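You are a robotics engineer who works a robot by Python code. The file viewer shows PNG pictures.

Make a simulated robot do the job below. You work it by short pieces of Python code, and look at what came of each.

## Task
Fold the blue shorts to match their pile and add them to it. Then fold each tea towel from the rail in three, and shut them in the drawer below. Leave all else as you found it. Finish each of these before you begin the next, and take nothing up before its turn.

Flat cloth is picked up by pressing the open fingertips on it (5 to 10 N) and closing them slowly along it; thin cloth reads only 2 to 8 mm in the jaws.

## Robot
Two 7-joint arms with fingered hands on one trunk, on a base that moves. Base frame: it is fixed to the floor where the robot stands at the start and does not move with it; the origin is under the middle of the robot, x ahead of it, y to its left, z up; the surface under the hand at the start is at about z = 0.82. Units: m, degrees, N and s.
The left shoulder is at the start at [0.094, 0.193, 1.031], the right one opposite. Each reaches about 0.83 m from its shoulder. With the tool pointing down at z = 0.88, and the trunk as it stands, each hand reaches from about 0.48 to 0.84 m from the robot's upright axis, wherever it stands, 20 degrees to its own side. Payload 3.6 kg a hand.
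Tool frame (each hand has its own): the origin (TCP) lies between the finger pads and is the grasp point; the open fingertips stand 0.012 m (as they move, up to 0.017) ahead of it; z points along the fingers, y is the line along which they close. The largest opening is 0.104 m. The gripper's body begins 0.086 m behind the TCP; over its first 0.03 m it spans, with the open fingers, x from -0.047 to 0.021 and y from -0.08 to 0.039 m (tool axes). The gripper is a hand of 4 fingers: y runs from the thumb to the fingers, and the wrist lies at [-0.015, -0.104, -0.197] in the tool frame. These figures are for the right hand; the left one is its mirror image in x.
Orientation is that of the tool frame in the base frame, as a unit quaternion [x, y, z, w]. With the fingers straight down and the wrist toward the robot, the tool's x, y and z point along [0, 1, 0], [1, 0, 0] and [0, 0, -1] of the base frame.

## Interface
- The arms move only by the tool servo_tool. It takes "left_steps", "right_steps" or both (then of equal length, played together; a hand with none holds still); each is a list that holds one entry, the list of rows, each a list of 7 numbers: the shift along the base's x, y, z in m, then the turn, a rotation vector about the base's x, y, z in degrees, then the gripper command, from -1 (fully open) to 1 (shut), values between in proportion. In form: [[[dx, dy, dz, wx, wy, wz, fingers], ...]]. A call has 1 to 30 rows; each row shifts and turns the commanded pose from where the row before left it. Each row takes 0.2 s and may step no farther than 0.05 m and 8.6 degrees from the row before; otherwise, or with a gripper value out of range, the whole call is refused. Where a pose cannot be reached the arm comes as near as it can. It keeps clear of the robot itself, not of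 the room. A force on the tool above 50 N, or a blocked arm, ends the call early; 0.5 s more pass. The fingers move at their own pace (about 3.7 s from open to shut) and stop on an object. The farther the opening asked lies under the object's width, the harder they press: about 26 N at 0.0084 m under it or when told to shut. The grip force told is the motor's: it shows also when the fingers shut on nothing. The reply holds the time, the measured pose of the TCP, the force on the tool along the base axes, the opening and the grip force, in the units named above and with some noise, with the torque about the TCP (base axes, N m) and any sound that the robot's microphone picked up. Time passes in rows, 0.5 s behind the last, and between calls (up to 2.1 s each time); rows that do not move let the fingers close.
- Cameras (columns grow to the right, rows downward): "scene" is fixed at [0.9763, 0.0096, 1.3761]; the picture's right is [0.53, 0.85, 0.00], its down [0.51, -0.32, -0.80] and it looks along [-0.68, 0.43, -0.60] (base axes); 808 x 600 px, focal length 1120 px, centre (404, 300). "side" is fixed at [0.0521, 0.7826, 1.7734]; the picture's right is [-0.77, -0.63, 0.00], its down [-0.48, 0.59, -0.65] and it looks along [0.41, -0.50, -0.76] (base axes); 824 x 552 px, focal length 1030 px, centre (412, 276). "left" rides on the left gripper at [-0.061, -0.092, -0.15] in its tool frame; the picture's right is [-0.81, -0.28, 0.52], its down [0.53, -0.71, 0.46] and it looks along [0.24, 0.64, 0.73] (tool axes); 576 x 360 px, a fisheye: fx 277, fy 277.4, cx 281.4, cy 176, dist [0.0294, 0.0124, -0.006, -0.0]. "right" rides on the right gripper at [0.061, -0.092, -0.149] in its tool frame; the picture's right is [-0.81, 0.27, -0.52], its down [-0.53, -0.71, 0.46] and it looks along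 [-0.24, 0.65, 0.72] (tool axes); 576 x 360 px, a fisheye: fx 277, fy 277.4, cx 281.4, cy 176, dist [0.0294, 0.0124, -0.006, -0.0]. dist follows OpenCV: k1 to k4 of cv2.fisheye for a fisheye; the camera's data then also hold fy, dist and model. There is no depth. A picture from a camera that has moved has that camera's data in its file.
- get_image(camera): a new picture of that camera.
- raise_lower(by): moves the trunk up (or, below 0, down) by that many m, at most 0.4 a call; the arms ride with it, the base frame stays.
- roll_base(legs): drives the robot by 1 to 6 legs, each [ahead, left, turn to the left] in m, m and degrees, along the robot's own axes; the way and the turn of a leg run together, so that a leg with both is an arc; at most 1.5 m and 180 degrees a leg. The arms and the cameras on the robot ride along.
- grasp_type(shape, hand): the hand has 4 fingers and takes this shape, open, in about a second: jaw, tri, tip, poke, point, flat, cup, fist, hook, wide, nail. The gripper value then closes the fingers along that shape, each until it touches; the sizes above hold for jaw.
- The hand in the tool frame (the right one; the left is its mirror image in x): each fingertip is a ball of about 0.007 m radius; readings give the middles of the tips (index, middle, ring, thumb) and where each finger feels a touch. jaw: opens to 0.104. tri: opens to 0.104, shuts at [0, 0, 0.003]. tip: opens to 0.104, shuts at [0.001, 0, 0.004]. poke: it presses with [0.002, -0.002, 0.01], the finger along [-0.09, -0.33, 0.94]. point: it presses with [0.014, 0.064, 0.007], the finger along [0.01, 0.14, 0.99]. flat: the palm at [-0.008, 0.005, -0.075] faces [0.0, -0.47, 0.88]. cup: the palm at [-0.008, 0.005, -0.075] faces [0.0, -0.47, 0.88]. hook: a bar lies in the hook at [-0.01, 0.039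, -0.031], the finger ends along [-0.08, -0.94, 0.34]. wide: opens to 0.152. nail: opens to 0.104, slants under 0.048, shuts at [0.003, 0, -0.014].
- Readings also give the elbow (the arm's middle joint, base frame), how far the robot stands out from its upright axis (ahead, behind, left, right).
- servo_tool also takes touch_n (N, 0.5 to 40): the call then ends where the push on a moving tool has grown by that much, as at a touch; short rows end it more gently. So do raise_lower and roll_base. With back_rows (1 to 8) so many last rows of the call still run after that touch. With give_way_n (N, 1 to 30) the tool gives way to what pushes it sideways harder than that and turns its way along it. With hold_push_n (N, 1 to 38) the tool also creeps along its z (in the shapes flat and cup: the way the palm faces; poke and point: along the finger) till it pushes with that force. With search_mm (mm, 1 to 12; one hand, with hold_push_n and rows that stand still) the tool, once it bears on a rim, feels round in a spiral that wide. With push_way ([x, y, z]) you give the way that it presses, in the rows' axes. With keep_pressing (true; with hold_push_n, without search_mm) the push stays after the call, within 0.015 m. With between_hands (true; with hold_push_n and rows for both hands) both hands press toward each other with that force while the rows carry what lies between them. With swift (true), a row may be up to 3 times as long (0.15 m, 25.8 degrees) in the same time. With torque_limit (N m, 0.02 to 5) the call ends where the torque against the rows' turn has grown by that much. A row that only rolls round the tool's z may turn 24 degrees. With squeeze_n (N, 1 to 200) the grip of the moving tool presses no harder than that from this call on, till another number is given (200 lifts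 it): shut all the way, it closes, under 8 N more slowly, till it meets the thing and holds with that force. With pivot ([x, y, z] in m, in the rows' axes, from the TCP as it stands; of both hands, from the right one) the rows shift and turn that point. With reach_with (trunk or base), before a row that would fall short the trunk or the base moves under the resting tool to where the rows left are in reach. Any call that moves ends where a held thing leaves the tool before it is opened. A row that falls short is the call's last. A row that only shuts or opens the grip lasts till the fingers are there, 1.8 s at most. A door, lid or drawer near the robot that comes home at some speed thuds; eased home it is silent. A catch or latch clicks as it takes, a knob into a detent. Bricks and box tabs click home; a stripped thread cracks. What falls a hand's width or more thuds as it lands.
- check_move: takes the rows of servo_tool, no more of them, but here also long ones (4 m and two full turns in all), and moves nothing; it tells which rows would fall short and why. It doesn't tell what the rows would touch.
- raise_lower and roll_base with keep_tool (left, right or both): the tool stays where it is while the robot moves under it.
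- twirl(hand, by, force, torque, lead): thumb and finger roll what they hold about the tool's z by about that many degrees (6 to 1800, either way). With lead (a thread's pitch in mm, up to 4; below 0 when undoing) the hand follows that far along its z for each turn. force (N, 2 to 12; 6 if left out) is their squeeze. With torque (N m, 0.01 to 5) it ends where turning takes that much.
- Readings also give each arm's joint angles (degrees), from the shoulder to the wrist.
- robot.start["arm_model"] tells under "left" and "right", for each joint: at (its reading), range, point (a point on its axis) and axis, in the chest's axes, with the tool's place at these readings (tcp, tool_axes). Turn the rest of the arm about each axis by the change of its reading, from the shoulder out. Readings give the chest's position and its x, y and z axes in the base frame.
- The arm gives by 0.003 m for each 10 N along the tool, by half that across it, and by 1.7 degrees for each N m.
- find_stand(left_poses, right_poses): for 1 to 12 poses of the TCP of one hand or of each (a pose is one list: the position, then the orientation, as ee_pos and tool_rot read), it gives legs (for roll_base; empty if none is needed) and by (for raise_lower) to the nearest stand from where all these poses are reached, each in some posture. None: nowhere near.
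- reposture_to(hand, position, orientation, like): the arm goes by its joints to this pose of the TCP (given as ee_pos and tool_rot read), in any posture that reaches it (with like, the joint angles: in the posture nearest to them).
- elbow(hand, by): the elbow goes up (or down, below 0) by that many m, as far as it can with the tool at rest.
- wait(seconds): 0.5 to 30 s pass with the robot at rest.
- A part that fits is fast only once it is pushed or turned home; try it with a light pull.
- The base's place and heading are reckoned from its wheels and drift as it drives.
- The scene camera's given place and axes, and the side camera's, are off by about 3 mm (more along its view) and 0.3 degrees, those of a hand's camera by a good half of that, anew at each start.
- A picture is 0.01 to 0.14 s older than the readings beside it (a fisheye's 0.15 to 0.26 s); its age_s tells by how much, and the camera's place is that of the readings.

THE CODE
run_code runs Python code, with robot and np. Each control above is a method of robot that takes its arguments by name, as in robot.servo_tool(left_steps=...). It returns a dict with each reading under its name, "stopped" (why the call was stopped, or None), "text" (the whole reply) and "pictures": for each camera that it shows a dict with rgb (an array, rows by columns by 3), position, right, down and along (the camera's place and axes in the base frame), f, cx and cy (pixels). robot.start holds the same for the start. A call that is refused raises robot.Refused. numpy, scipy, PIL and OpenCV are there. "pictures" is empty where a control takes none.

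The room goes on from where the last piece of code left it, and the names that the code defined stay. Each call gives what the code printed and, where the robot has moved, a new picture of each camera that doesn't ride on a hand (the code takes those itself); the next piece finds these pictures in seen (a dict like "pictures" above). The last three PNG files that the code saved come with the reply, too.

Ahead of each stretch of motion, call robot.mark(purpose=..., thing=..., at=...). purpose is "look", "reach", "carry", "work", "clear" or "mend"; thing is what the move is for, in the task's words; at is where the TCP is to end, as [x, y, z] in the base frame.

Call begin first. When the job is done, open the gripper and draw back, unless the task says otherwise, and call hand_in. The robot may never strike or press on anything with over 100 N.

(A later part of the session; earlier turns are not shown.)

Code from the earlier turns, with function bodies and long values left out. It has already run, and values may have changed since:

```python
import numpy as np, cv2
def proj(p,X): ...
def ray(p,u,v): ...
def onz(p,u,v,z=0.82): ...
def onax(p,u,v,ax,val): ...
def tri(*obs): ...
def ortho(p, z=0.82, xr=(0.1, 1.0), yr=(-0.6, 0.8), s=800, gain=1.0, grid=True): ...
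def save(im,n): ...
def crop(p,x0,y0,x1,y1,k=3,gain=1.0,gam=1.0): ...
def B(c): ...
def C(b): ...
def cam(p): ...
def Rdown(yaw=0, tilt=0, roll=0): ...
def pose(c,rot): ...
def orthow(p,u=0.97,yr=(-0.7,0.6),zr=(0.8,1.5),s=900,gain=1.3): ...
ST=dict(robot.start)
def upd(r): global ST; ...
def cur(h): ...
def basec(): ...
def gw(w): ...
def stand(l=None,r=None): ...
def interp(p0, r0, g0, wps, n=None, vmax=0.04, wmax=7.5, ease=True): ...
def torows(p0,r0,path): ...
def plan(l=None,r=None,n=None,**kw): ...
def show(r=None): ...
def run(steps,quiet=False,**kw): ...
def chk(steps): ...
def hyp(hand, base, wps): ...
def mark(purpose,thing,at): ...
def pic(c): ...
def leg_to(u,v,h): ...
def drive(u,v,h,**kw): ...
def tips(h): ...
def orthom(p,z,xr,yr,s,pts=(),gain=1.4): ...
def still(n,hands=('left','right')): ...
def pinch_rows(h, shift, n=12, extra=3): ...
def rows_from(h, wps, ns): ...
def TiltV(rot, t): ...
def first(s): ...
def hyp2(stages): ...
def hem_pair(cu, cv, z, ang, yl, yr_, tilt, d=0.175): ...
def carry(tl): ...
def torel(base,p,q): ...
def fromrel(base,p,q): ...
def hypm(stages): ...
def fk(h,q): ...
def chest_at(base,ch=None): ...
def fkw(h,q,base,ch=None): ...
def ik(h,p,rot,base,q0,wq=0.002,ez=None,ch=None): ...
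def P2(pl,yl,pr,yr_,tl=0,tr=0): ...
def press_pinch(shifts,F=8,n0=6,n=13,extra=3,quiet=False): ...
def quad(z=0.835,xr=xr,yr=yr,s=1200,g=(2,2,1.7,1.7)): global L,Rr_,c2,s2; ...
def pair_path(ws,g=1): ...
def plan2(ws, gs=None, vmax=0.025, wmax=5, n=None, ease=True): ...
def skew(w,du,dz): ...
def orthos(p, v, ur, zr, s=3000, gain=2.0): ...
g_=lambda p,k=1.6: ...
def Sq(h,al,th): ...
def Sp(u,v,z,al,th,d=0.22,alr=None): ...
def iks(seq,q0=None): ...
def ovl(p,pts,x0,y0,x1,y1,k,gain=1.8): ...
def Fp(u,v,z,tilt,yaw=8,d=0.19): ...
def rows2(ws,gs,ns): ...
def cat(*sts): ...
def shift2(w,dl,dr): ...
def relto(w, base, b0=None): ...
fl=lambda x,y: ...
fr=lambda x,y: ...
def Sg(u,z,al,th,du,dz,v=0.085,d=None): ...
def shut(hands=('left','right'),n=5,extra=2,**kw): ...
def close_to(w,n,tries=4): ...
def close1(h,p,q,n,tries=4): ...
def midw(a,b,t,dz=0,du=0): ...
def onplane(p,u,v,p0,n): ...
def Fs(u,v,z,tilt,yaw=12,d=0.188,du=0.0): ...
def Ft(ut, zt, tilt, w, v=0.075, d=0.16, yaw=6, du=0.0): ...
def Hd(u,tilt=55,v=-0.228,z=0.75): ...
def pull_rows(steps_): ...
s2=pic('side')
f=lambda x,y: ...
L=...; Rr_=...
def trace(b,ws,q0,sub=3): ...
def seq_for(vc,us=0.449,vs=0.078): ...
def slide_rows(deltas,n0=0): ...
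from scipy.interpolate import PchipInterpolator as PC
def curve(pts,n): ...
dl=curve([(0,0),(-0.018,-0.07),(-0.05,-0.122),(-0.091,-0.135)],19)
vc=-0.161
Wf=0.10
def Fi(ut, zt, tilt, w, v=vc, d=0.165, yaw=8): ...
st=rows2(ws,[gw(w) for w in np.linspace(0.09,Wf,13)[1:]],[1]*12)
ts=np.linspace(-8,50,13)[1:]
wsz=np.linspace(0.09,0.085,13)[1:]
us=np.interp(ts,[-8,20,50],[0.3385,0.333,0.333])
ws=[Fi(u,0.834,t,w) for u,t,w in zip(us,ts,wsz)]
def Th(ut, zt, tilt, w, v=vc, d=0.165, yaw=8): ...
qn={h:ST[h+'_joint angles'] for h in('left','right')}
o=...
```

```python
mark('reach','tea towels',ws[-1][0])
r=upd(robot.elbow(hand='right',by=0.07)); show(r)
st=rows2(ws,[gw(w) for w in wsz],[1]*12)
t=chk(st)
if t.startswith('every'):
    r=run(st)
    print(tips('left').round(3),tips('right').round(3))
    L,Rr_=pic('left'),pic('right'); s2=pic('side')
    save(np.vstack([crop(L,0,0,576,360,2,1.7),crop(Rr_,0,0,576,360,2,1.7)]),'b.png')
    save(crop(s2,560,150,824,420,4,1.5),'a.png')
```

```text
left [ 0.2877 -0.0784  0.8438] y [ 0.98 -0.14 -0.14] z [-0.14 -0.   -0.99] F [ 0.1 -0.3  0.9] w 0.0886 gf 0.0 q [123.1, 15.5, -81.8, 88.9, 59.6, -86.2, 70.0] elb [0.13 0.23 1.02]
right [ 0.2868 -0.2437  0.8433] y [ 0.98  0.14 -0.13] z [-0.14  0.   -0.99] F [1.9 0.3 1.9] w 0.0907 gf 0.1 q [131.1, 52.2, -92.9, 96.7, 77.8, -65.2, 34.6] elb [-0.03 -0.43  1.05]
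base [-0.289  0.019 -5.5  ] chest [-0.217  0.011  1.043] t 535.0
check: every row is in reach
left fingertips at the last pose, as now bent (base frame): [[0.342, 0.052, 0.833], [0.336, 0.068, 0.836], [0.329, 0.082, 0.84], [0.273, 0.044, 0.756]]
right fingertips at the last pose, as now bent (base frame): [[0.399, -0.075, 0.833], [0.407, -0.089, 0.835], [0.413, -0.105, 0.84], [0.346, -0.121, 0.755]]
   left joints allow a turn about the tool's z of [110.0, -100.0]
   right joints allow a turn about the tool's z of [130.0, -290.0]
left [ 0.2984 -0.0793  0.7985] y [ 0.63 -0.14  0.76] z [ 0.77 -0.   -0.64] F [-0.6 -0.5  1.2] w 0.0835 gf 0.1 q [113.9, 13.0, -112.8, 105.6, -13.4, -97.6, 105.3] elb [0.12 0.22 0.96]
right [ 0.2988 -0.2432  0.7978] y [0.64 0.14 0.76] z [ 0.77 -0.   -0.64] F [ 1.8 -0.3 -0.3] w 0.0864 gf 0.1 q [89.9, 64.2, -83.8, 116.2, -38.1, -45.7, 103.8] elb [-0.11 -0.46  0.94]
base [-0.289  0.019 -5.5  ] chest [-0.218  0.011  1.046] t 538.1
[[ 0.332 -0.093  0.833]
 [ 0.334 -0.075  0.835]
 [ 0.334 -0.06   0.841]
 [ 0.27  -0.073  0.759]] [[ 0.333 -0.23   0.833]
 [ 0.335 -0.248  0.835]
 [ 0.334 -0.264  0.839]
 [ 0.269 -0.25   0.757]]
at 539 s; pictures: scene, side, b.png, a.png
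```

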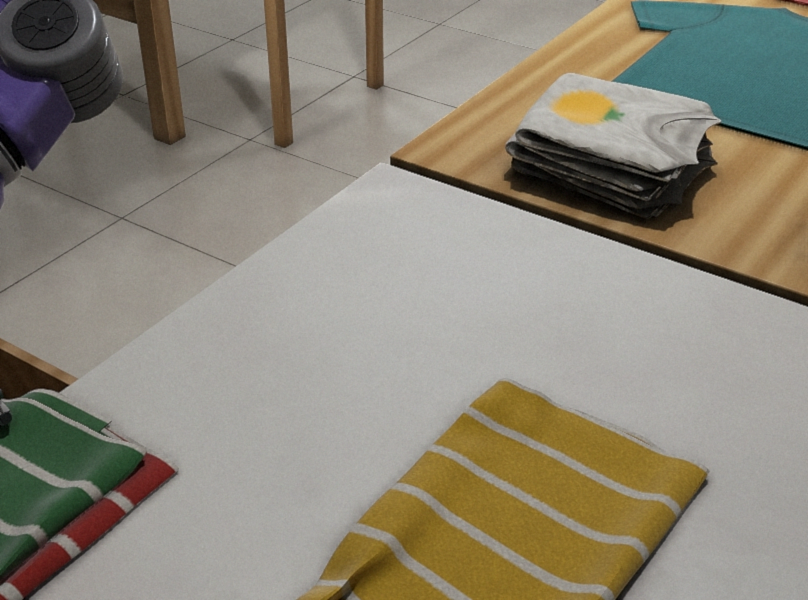

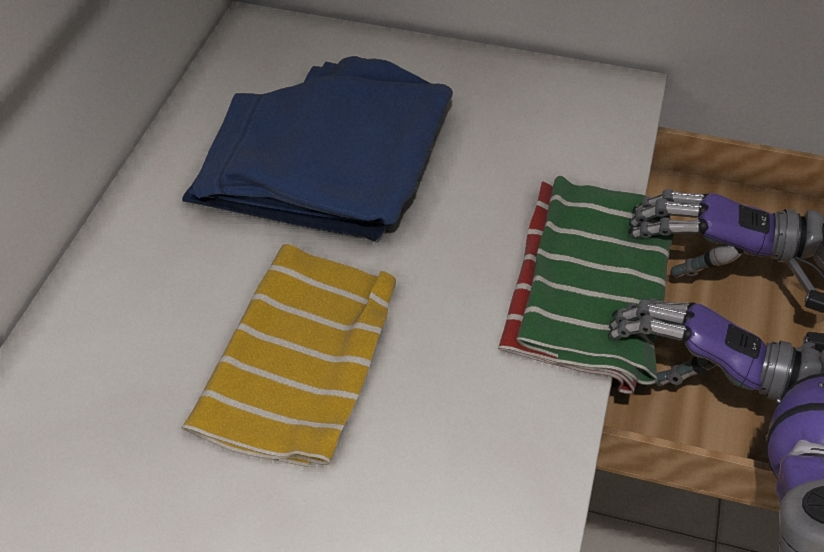

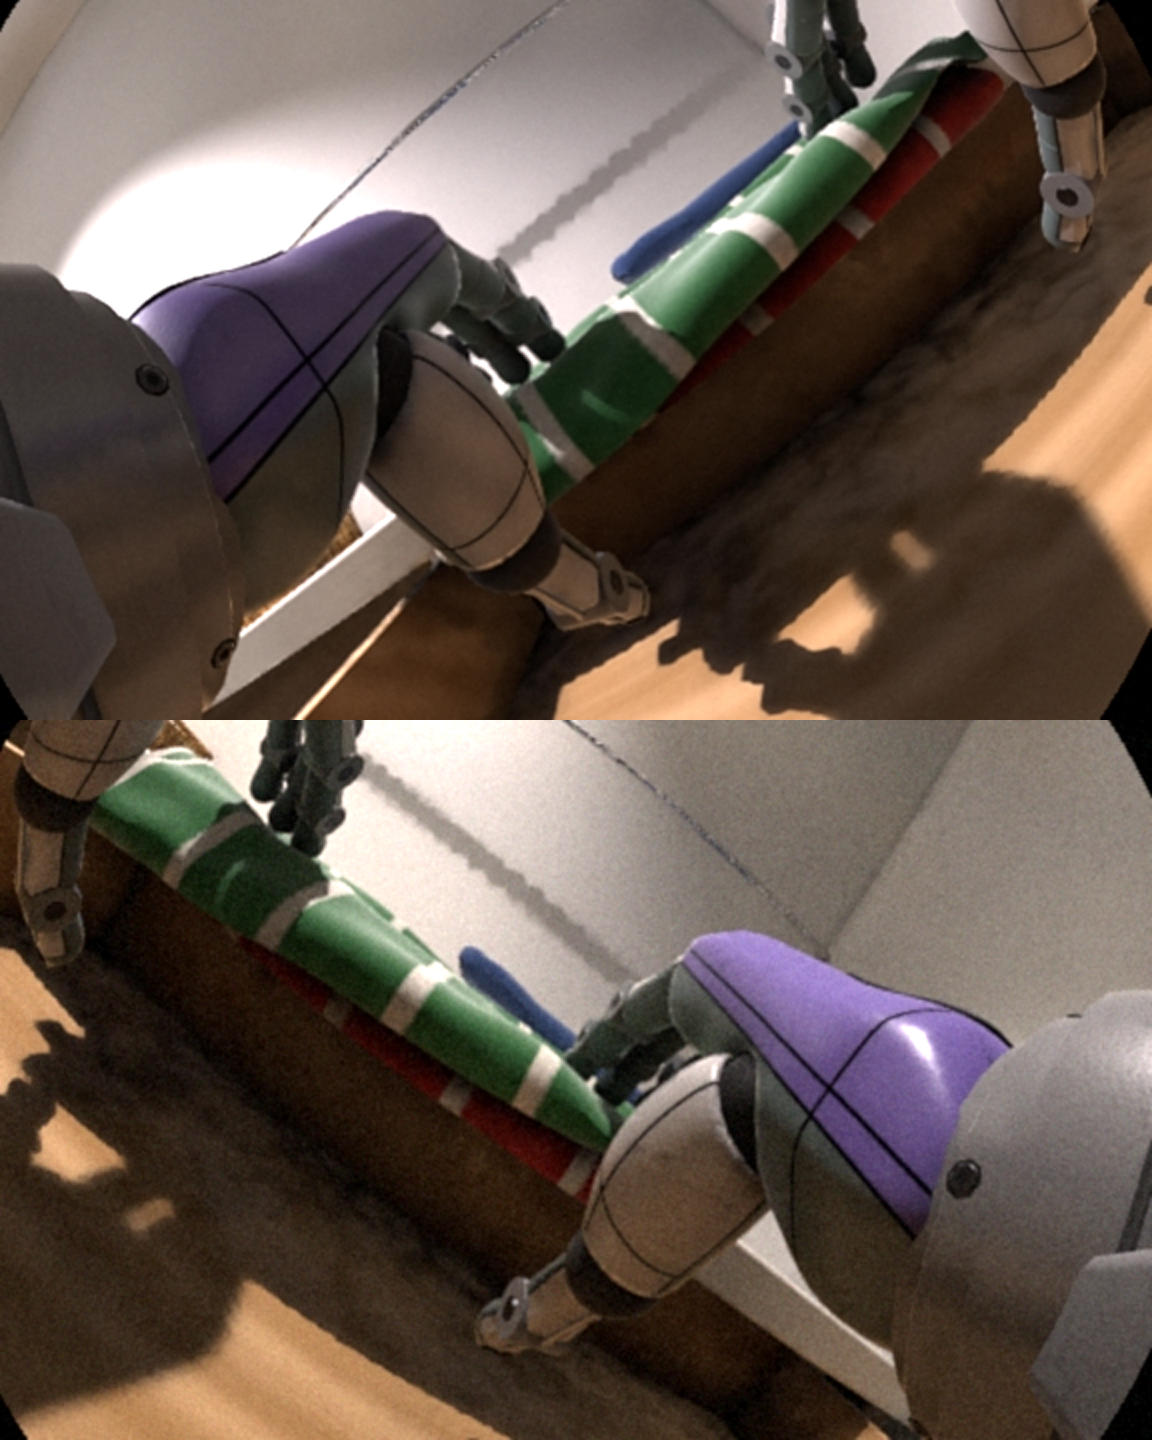

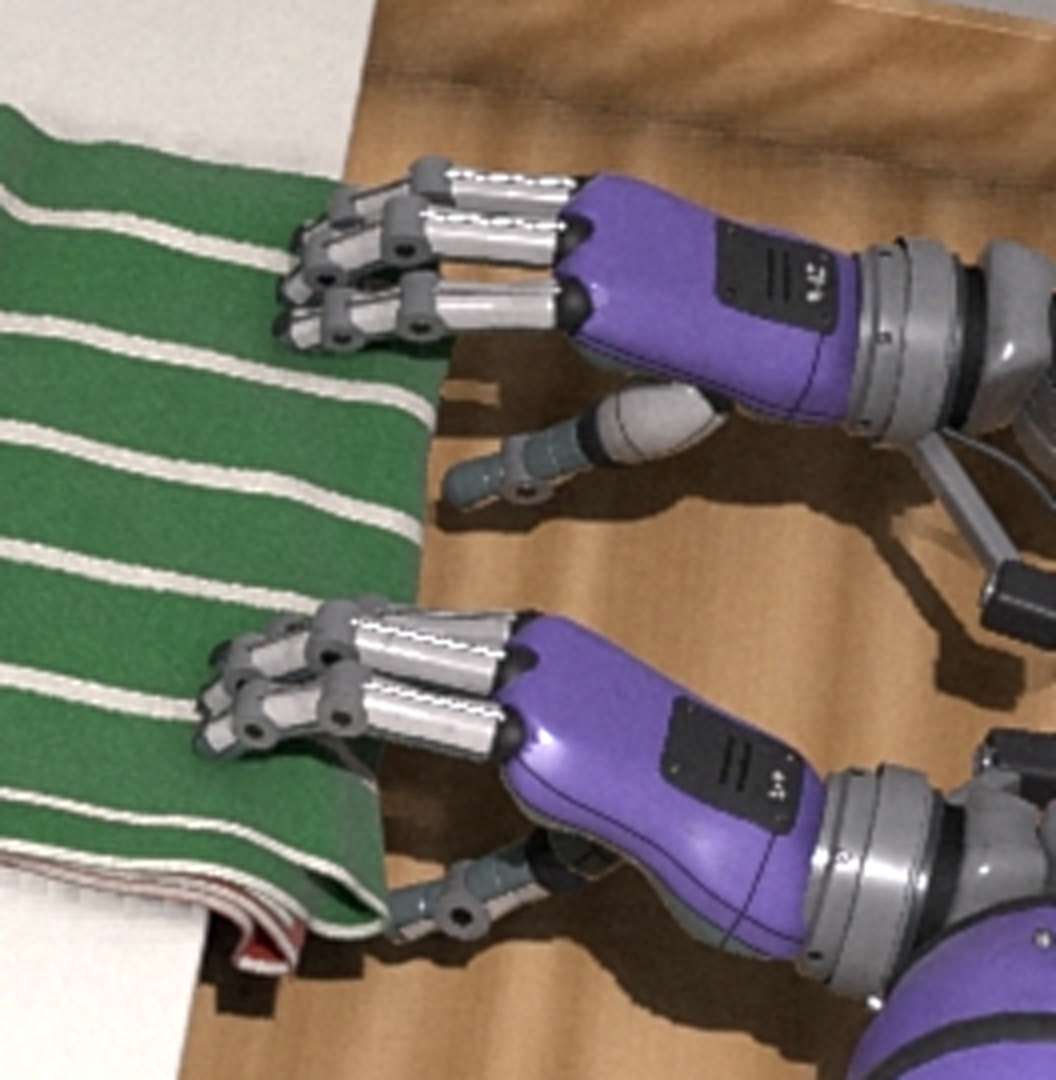

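```python
# red stripes' lower ends, seen by both hand cameras
print('red A',tri((L,473,76),(Rr_,286,238)))
print('red B',tri((L,429,119),(Rr_,226,197)))
print('red C',tri((L,379,166),(Rr_,167,151)))
print('green 1',tri((L,438,84),(Rr_,262,198)))
print('green 2',tri((L,392,134),(Rr_,197,156)))
print('green 3',tri((L,342,189),(Rr_,135,114)))
print('green 4',tri((L,290,241),(Rr_,86,83)))
print('drawer back wall floor corner',tri((L,272,312),(Rr_,42,117)))
print(onz(L,400,220,0.713),onz(Rr_,200,270,0.713))
```

```text
red A (array([ 0.3057, -0.2539,  0.7949]), [[0.6, 0.7], [0.6, -0.8]])
red B (array([ 0.3068, -0.2032,  0.7923]), [[1.1, 1.3], [1.0, -1.3]])
red C (array([ 0.3016, -0.1532,  0.7913]), [[0.5, 0.7], [0.5, -0.6]])
green 1 (array([ 0.2987, -0.2217,  0.8074]), [[0.9, 1.1], [0.9, -1.1]])
green 2 (array([ 0.2957, -0.172 ,  0.8023]), [[0.8, 1.0], [0.8, -1.0]])
green 3 (array([ 0.2878, -0.1247,  0.7972]), [[-0.0, -0.0], [-0.0, 0.0]])
green 4 (array([ 0.2928, -0.0775,  0.7904]), [[0.2, 0.2], [0.2, -0.2]])
drawer back wall floor corner (array([0.4162, 0.0326, 0.7076]), [[2.5, 2.8], [2.2, -3.1]])
[ 0.41800904 -0.15316999  0.713     ] [ 0.36398517 -0.22848889  0.713     ]
at 539 s; pictures: none, as the robot has not moved
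```

```python
def scoop(h,uf=0.3135,v=vc,zlow=0.770,d=0.165):
    i=0 if h=='left' else 2
    K=[(0.279,zlow-0.003,0.086,2),(uf,zlow,0.088,4),(uf+0.0005,0.795,0.06,5),(uf-0.0005,0.813,0.032,5)]
    wps=[Th(u,z,50,w,v,d)[i:i+2]+(gw(w),) for u,z,w,n in K]
    return {h+'_steps':rows_from(h,wps,[k[3] for k in K])}
st=scoop('right')
t=chk(st)
if t.startswith('every'):
    r=run(st)
    print(tips('right').round(3))
    L,Rr_=pic('left'),pic('right'); s2=pic('side')
    save(np.vstack([crop(L,0,0,576,360,2,2.0),crop(Rr_,0,0,576,360,2,2.0)]),'b.png')
```

```text
check: every row is in reach
right fingertips at the last pose, as now bent (base frame): [[0.423, -0.064, 0.867], [0.431, -0.079, 0.868], [0.437, -0.095, 0.874], [0.373, -0.109, 0.791]]
   right joints allow a turn about the tool's z of [130.0, -300.0]
left [ 0.2984 -0.0794  0.7983] y [ 0.63 -0.14  0.76] z [ 0.77 -0.   -0.64] F [-0.7 -0.5  0.9] w 0.0835 gf 0.0 q [113.9, 13.0, -112.8, 105.6, -13.3, -97.5, 105.2] elb [0.12 0.22 0.96]
right [ 0.3264 -0.2441  0.8322] y [0.64 0.14 0.76] z [ 0.76 -0.   -0.65] F [ 2.1  0.  -1.2] w 0.0346 gf 10.4 q [96.2, 62.8, -83.0, 114.3, -29.1, -43.0, 98.3] elb [-0.1  -0.46  0.95]
base [-0.289  0.019 -5.5  ] chest [-0.218  0.011  1.046] t 542.2
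[[ 0.341 -0.236  0.845]
 [ 0.345 -0.252  0.849]
 [ 0.343 -0.269  0.852]
 [ 0.314 -0.247  0.814]]
at 543 s; pictures: scene, side, b.png
```

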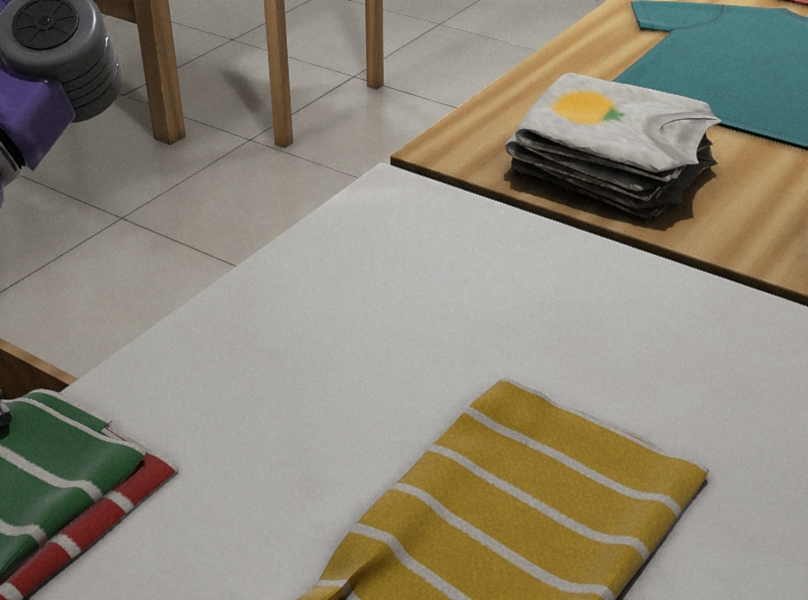

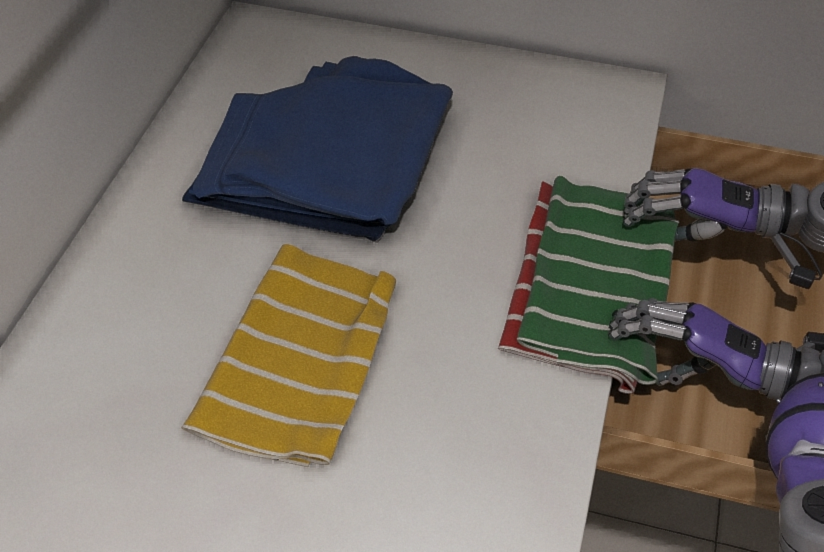

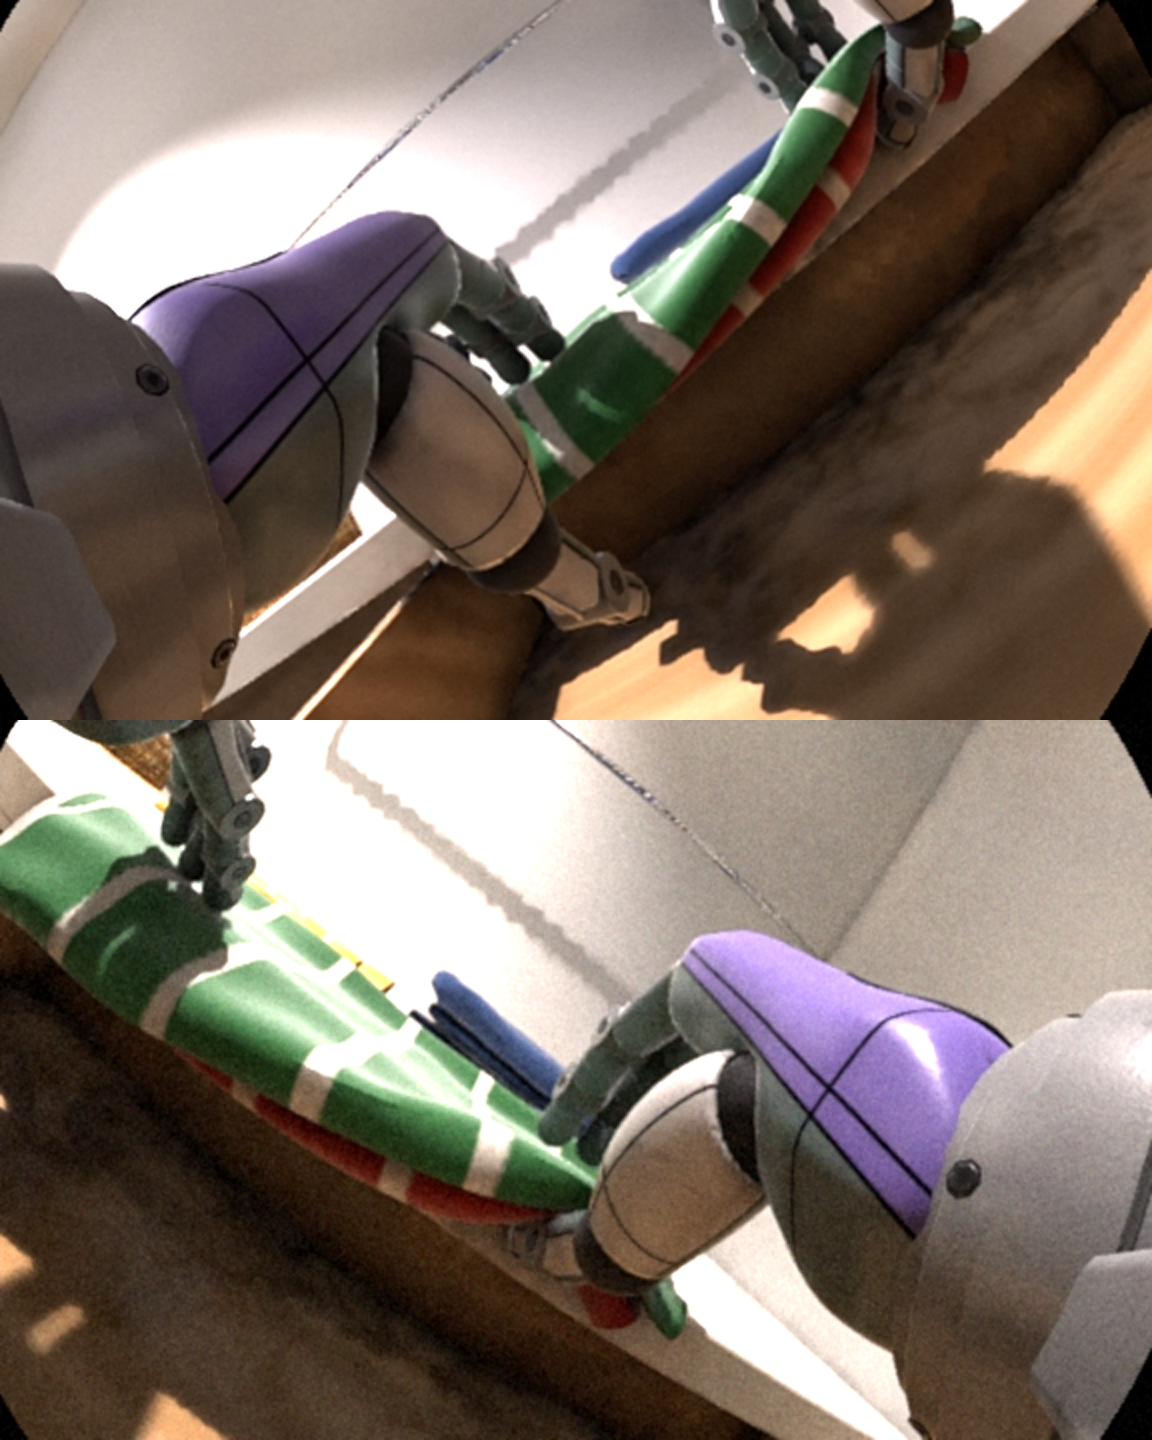

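```python
print({k:ST[k] for k in ST if 'touch' in k})
save(np.vstack([crop(L,370,0,520,150,7,2.3,0.8),crop(Rr_,200,220,350,320,7,2.3,0.8)]),'b.png')
```

```text
{'left_touch': [[-0.0063, 0.014, 0.0124], None, None, None], 'right_touch': [[0.0057, 0.0059, -0.0048], [-0.0095, 0.004, -0.0024], [-0.0272, 0.007, -0.0044], [0.0, -0.0014, -0.0061]]}
at 543 s; pictures: b.png
```

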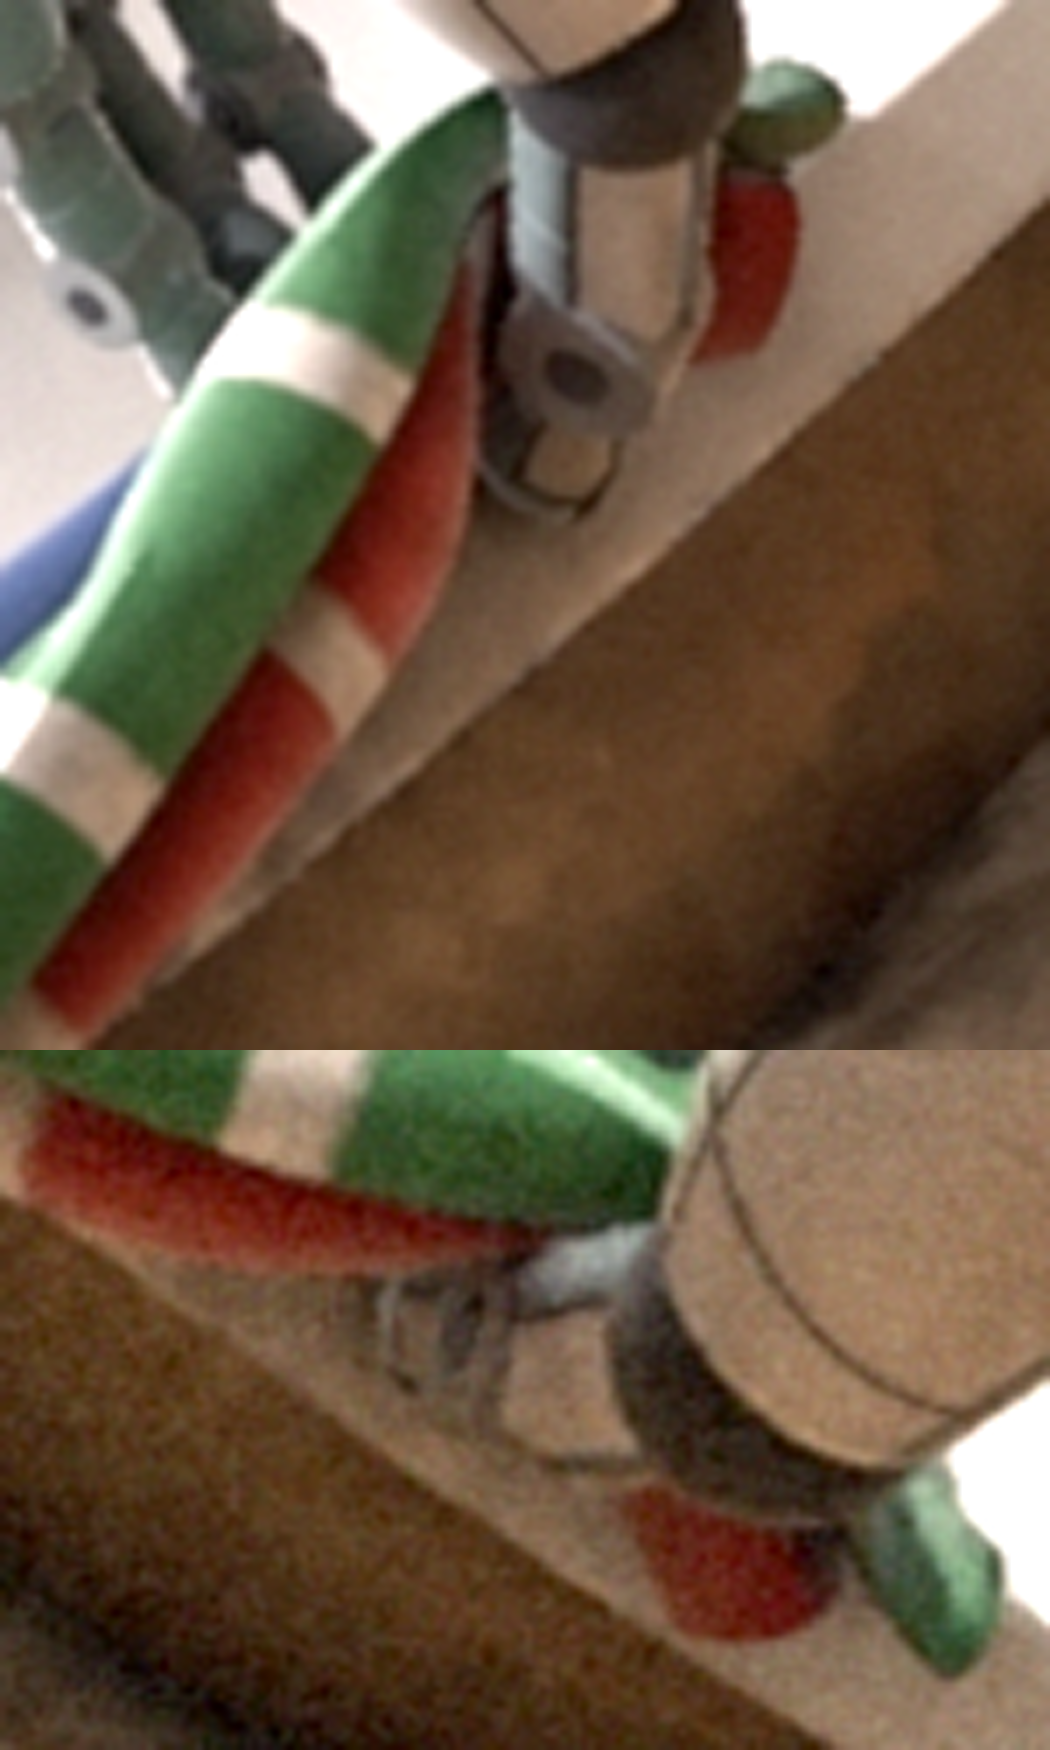

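```python
gS=Th(0.3125,0.817,50,0.008)
r=close1('right',gS[2],gS[3],6); 
print(C(ST['right_force']).round(1),tips('right').round(3))
st=scoop('left')
t=chk(st)
if t.startswith('every'):
    r=run(st)
    print(tips('left').round(3))
    L,Rr_=pic('left'),pic('right'); s2=pic('side')
    save(np.vstack([crop(L,0,0,576,360,2,2.0),crop(Rr_,0,0,576,360,2,2.0)]),'b.png')
    save(crop(s2,560,300,720,410,7,1.5),'a.png')
```

```text
0 None 0.0 26.0
[ 4.  -0.   7.4] [[ 0.327 -0.236  0.834]
 [ 0.328 -0.251  0.835]
 [ 0.323 -0.27   0.836]
 [ 0.316 -0.243  0.822]]
check: every row is in reach
left fingertips at the last pose, as now bent (base frame): [[0.367, 0.064, 0.866], [0.361, 0.08, 0.868], [0.354, 0.094, 0.873], [0.3, 0.056, 0.792]]
   left joints allow a turn about the tool's z of [100.0, -100.0]
left [ 0.3264 -0.0779  0.8319] y [ 0.64 -0.14  0.76] z [ 0.76  0.01 -0.65] F [-0.2 -0.5  0.3] w 0.0324 gf 0.0 q [117.4, 14.6, -108.8, 104.3, -9.3, -93.2, 101.8] elb [0.12 0.22 0.98]
right [ 0.3181 -0.2431  0.8324] y [0.63 0.14 0.77] z [ 0.77 -0.   -0.63] F [ 4.1 -0.3  7.6] w 0.0 gf 25.6 q [95.0, 63.7, -82.6, 116.0, -30.8, -44.0, 98.9] elb [-0.11 -0.46  0.95]
base [-0.289  0.019 -5.5  ] chest [-0.218  0.011  1.045] t 549.2
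[[ 0.341 -0.087  0.844]
 [ 0.344 -0.07   0.847]
 [ 0.342 -0.054  0.851]
 [ 0.314 -0.074  0.812]]
at 550 s; pictures: scene, side, b.png, a.png
```

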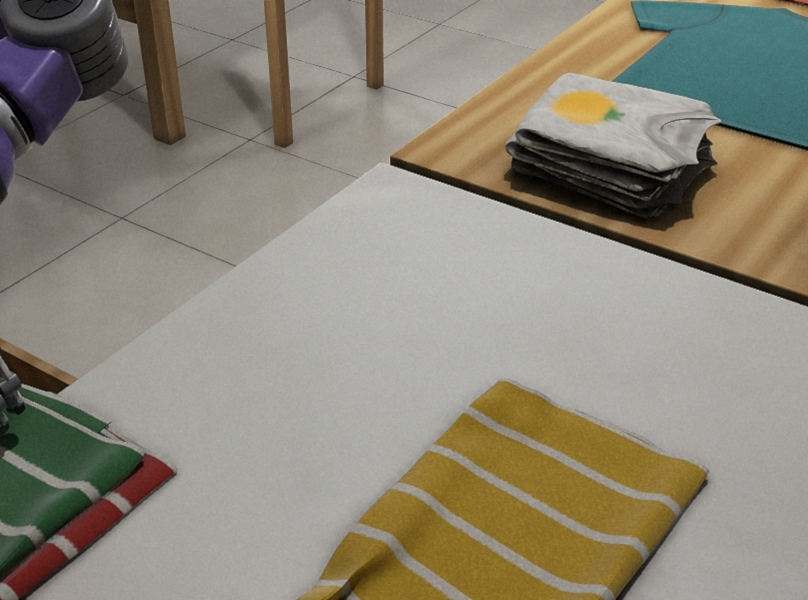

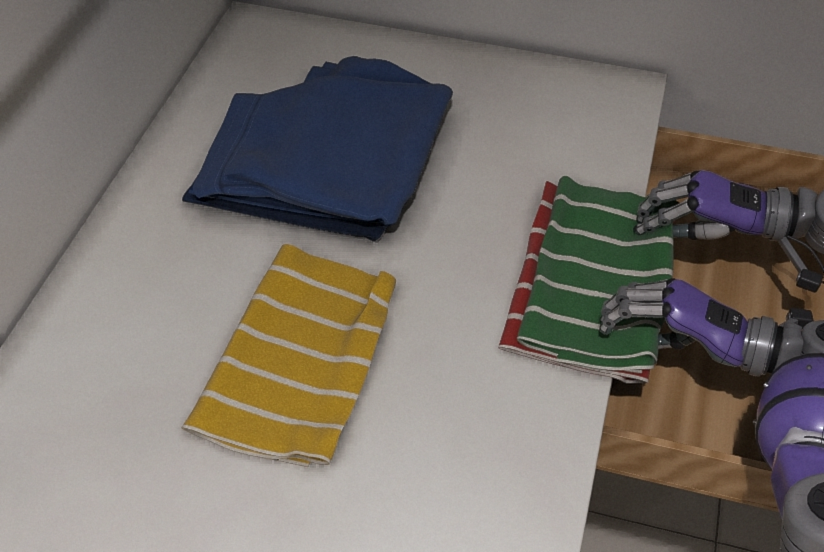

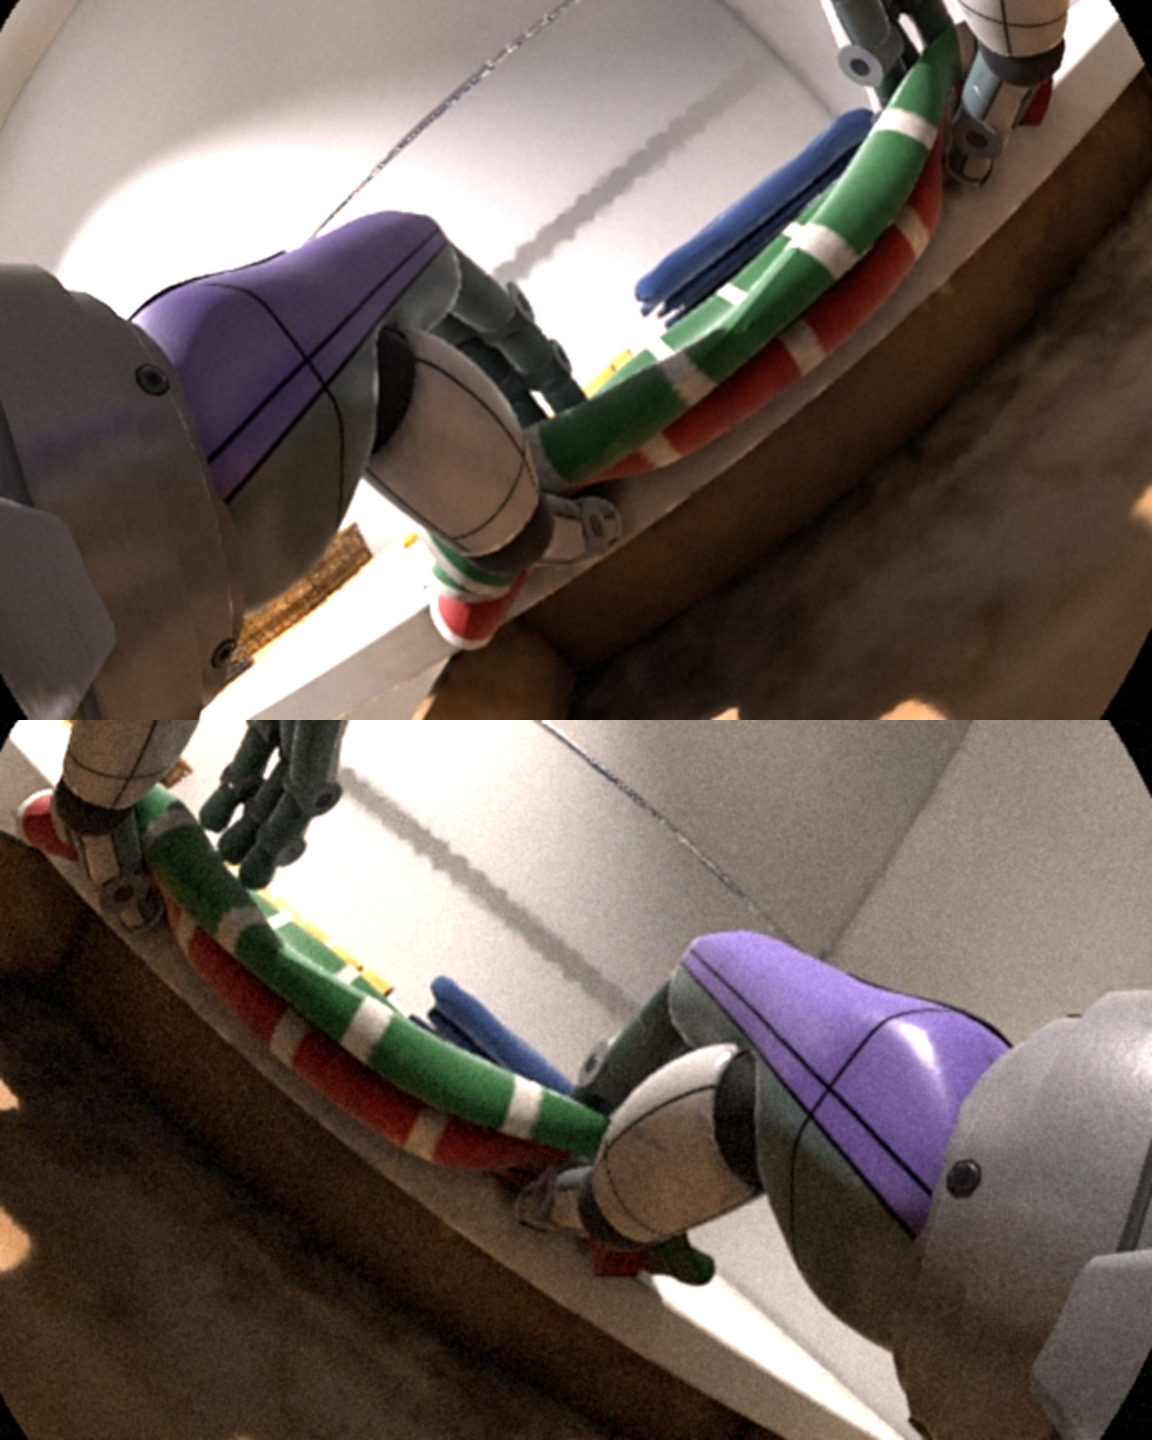

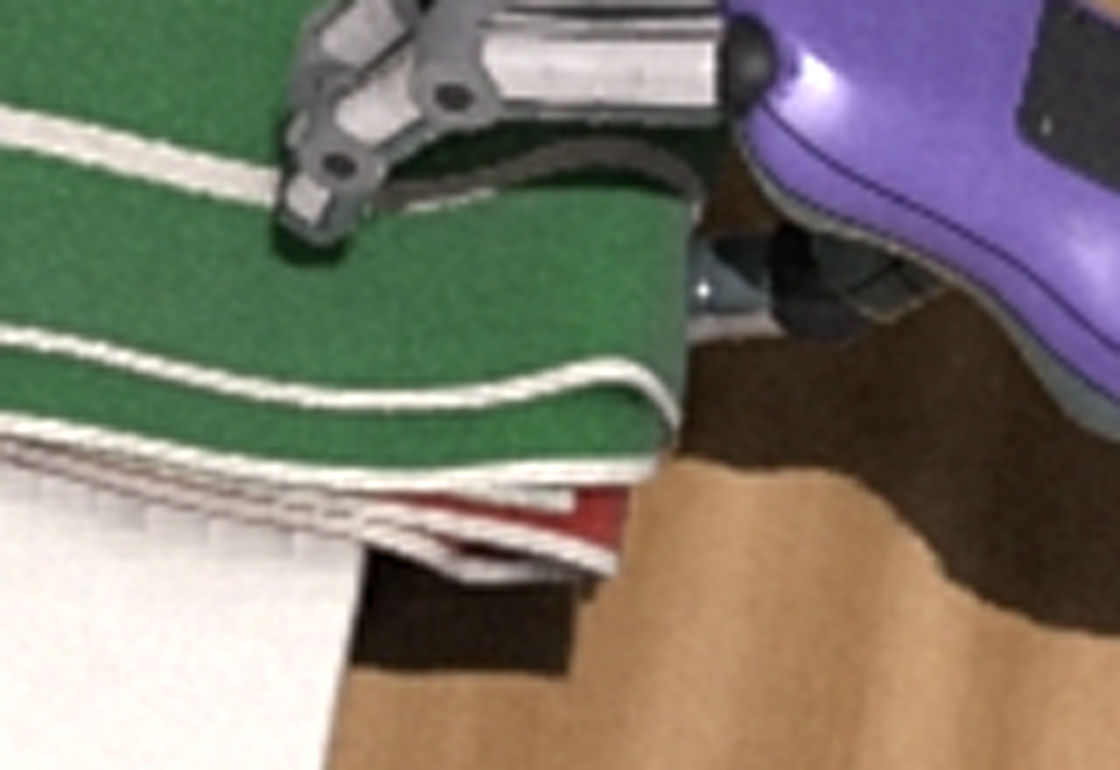

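```python
gS=Th(0.3115,0.820,50,0.004)
r=close1('left',gS[0],gS[1],6)
print(C(ST['left_force']).round(1),tips('left').round(3))
c1=Fp(0.305,vc,0.836,49,8,0.165); c2_=Fp(0.262,vc,0.828,45,8,0.165)
st=plan2([c1,c2_],[1,1],vmax=0.012,wmax=3)
t=chk(st)
if t.startswith('every') and not r['stopped']:
    mark('carry','tea towels',[0.17,-0.08,0.735])
    r=run(st)
    L,Rr_=pic('left'),pic('right'); s2=pic('side')
    save(np.vstack([crop(L,0,0,576,360,2,2.0),crop(Rr_,0,0,576,360,2,2.0)]),'b.png')
    save(crop(s2,520,160,824,420,4,1.5),'a.png')
```

```text
0 None 0.0 26.1
[ 1.7 -1.6  7.6] [[ 0.324 -0.085  0.835]
 [ 0.325 -0.069  0.836]
 [ 0.321 -0.051  0.837]
 [ 0.312 -0.078  0.822]]
check: every row is in reach
left fingertips at the last pose, as now bent (base frame): [[0.281, 0.03, 0.824], [0.275, 0.047, 0.825], [0.264, 0.062, 0.827], [0.266, 0.033, 0.813]]
right fingertips at the last pose, as now bent (base frame): [[0.344, -0.105, 0.824], [0.351, -0.123, 0.824], [0.353, -0.138, 0.826], [0.335, -0.118, 0.813]]
   left joints allow a turn about the tool's z of [110.0, -20.0]
   right joints allow a turn about the tool's z of [110.0, -300.0]
left [ 0.2614 -0.0792  0.8234] y [ 0.71 -0.14  0.69] z [ 0.7  -0.   -0.72] F [-0.6 -0.7  0.5] w 0.0 gf 26.2 q [116.0, 14.1, -108.1, 115.4, -5.5, -102.9, 100.7] elb [0.12 0.22 0.97]
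right [ 0.2614 -0.2441  0.8228] y [0.7  0.14 0.7 ] z [ 0.71  0.   -0.71] F [ 2.   0.3 -0.6] w 0.0 gf 26.2 q [93.6, 71.3, -84.0, 127.2, -24.5, -46.9, 94.5] elb [-0.14 -0.48  0.97]
base [-0.289  0.019 -5.5  ] chest [-0.218  0.011  1.046] t 556.9
at 558 s; pictures: scene, side, b.png, a.png
```

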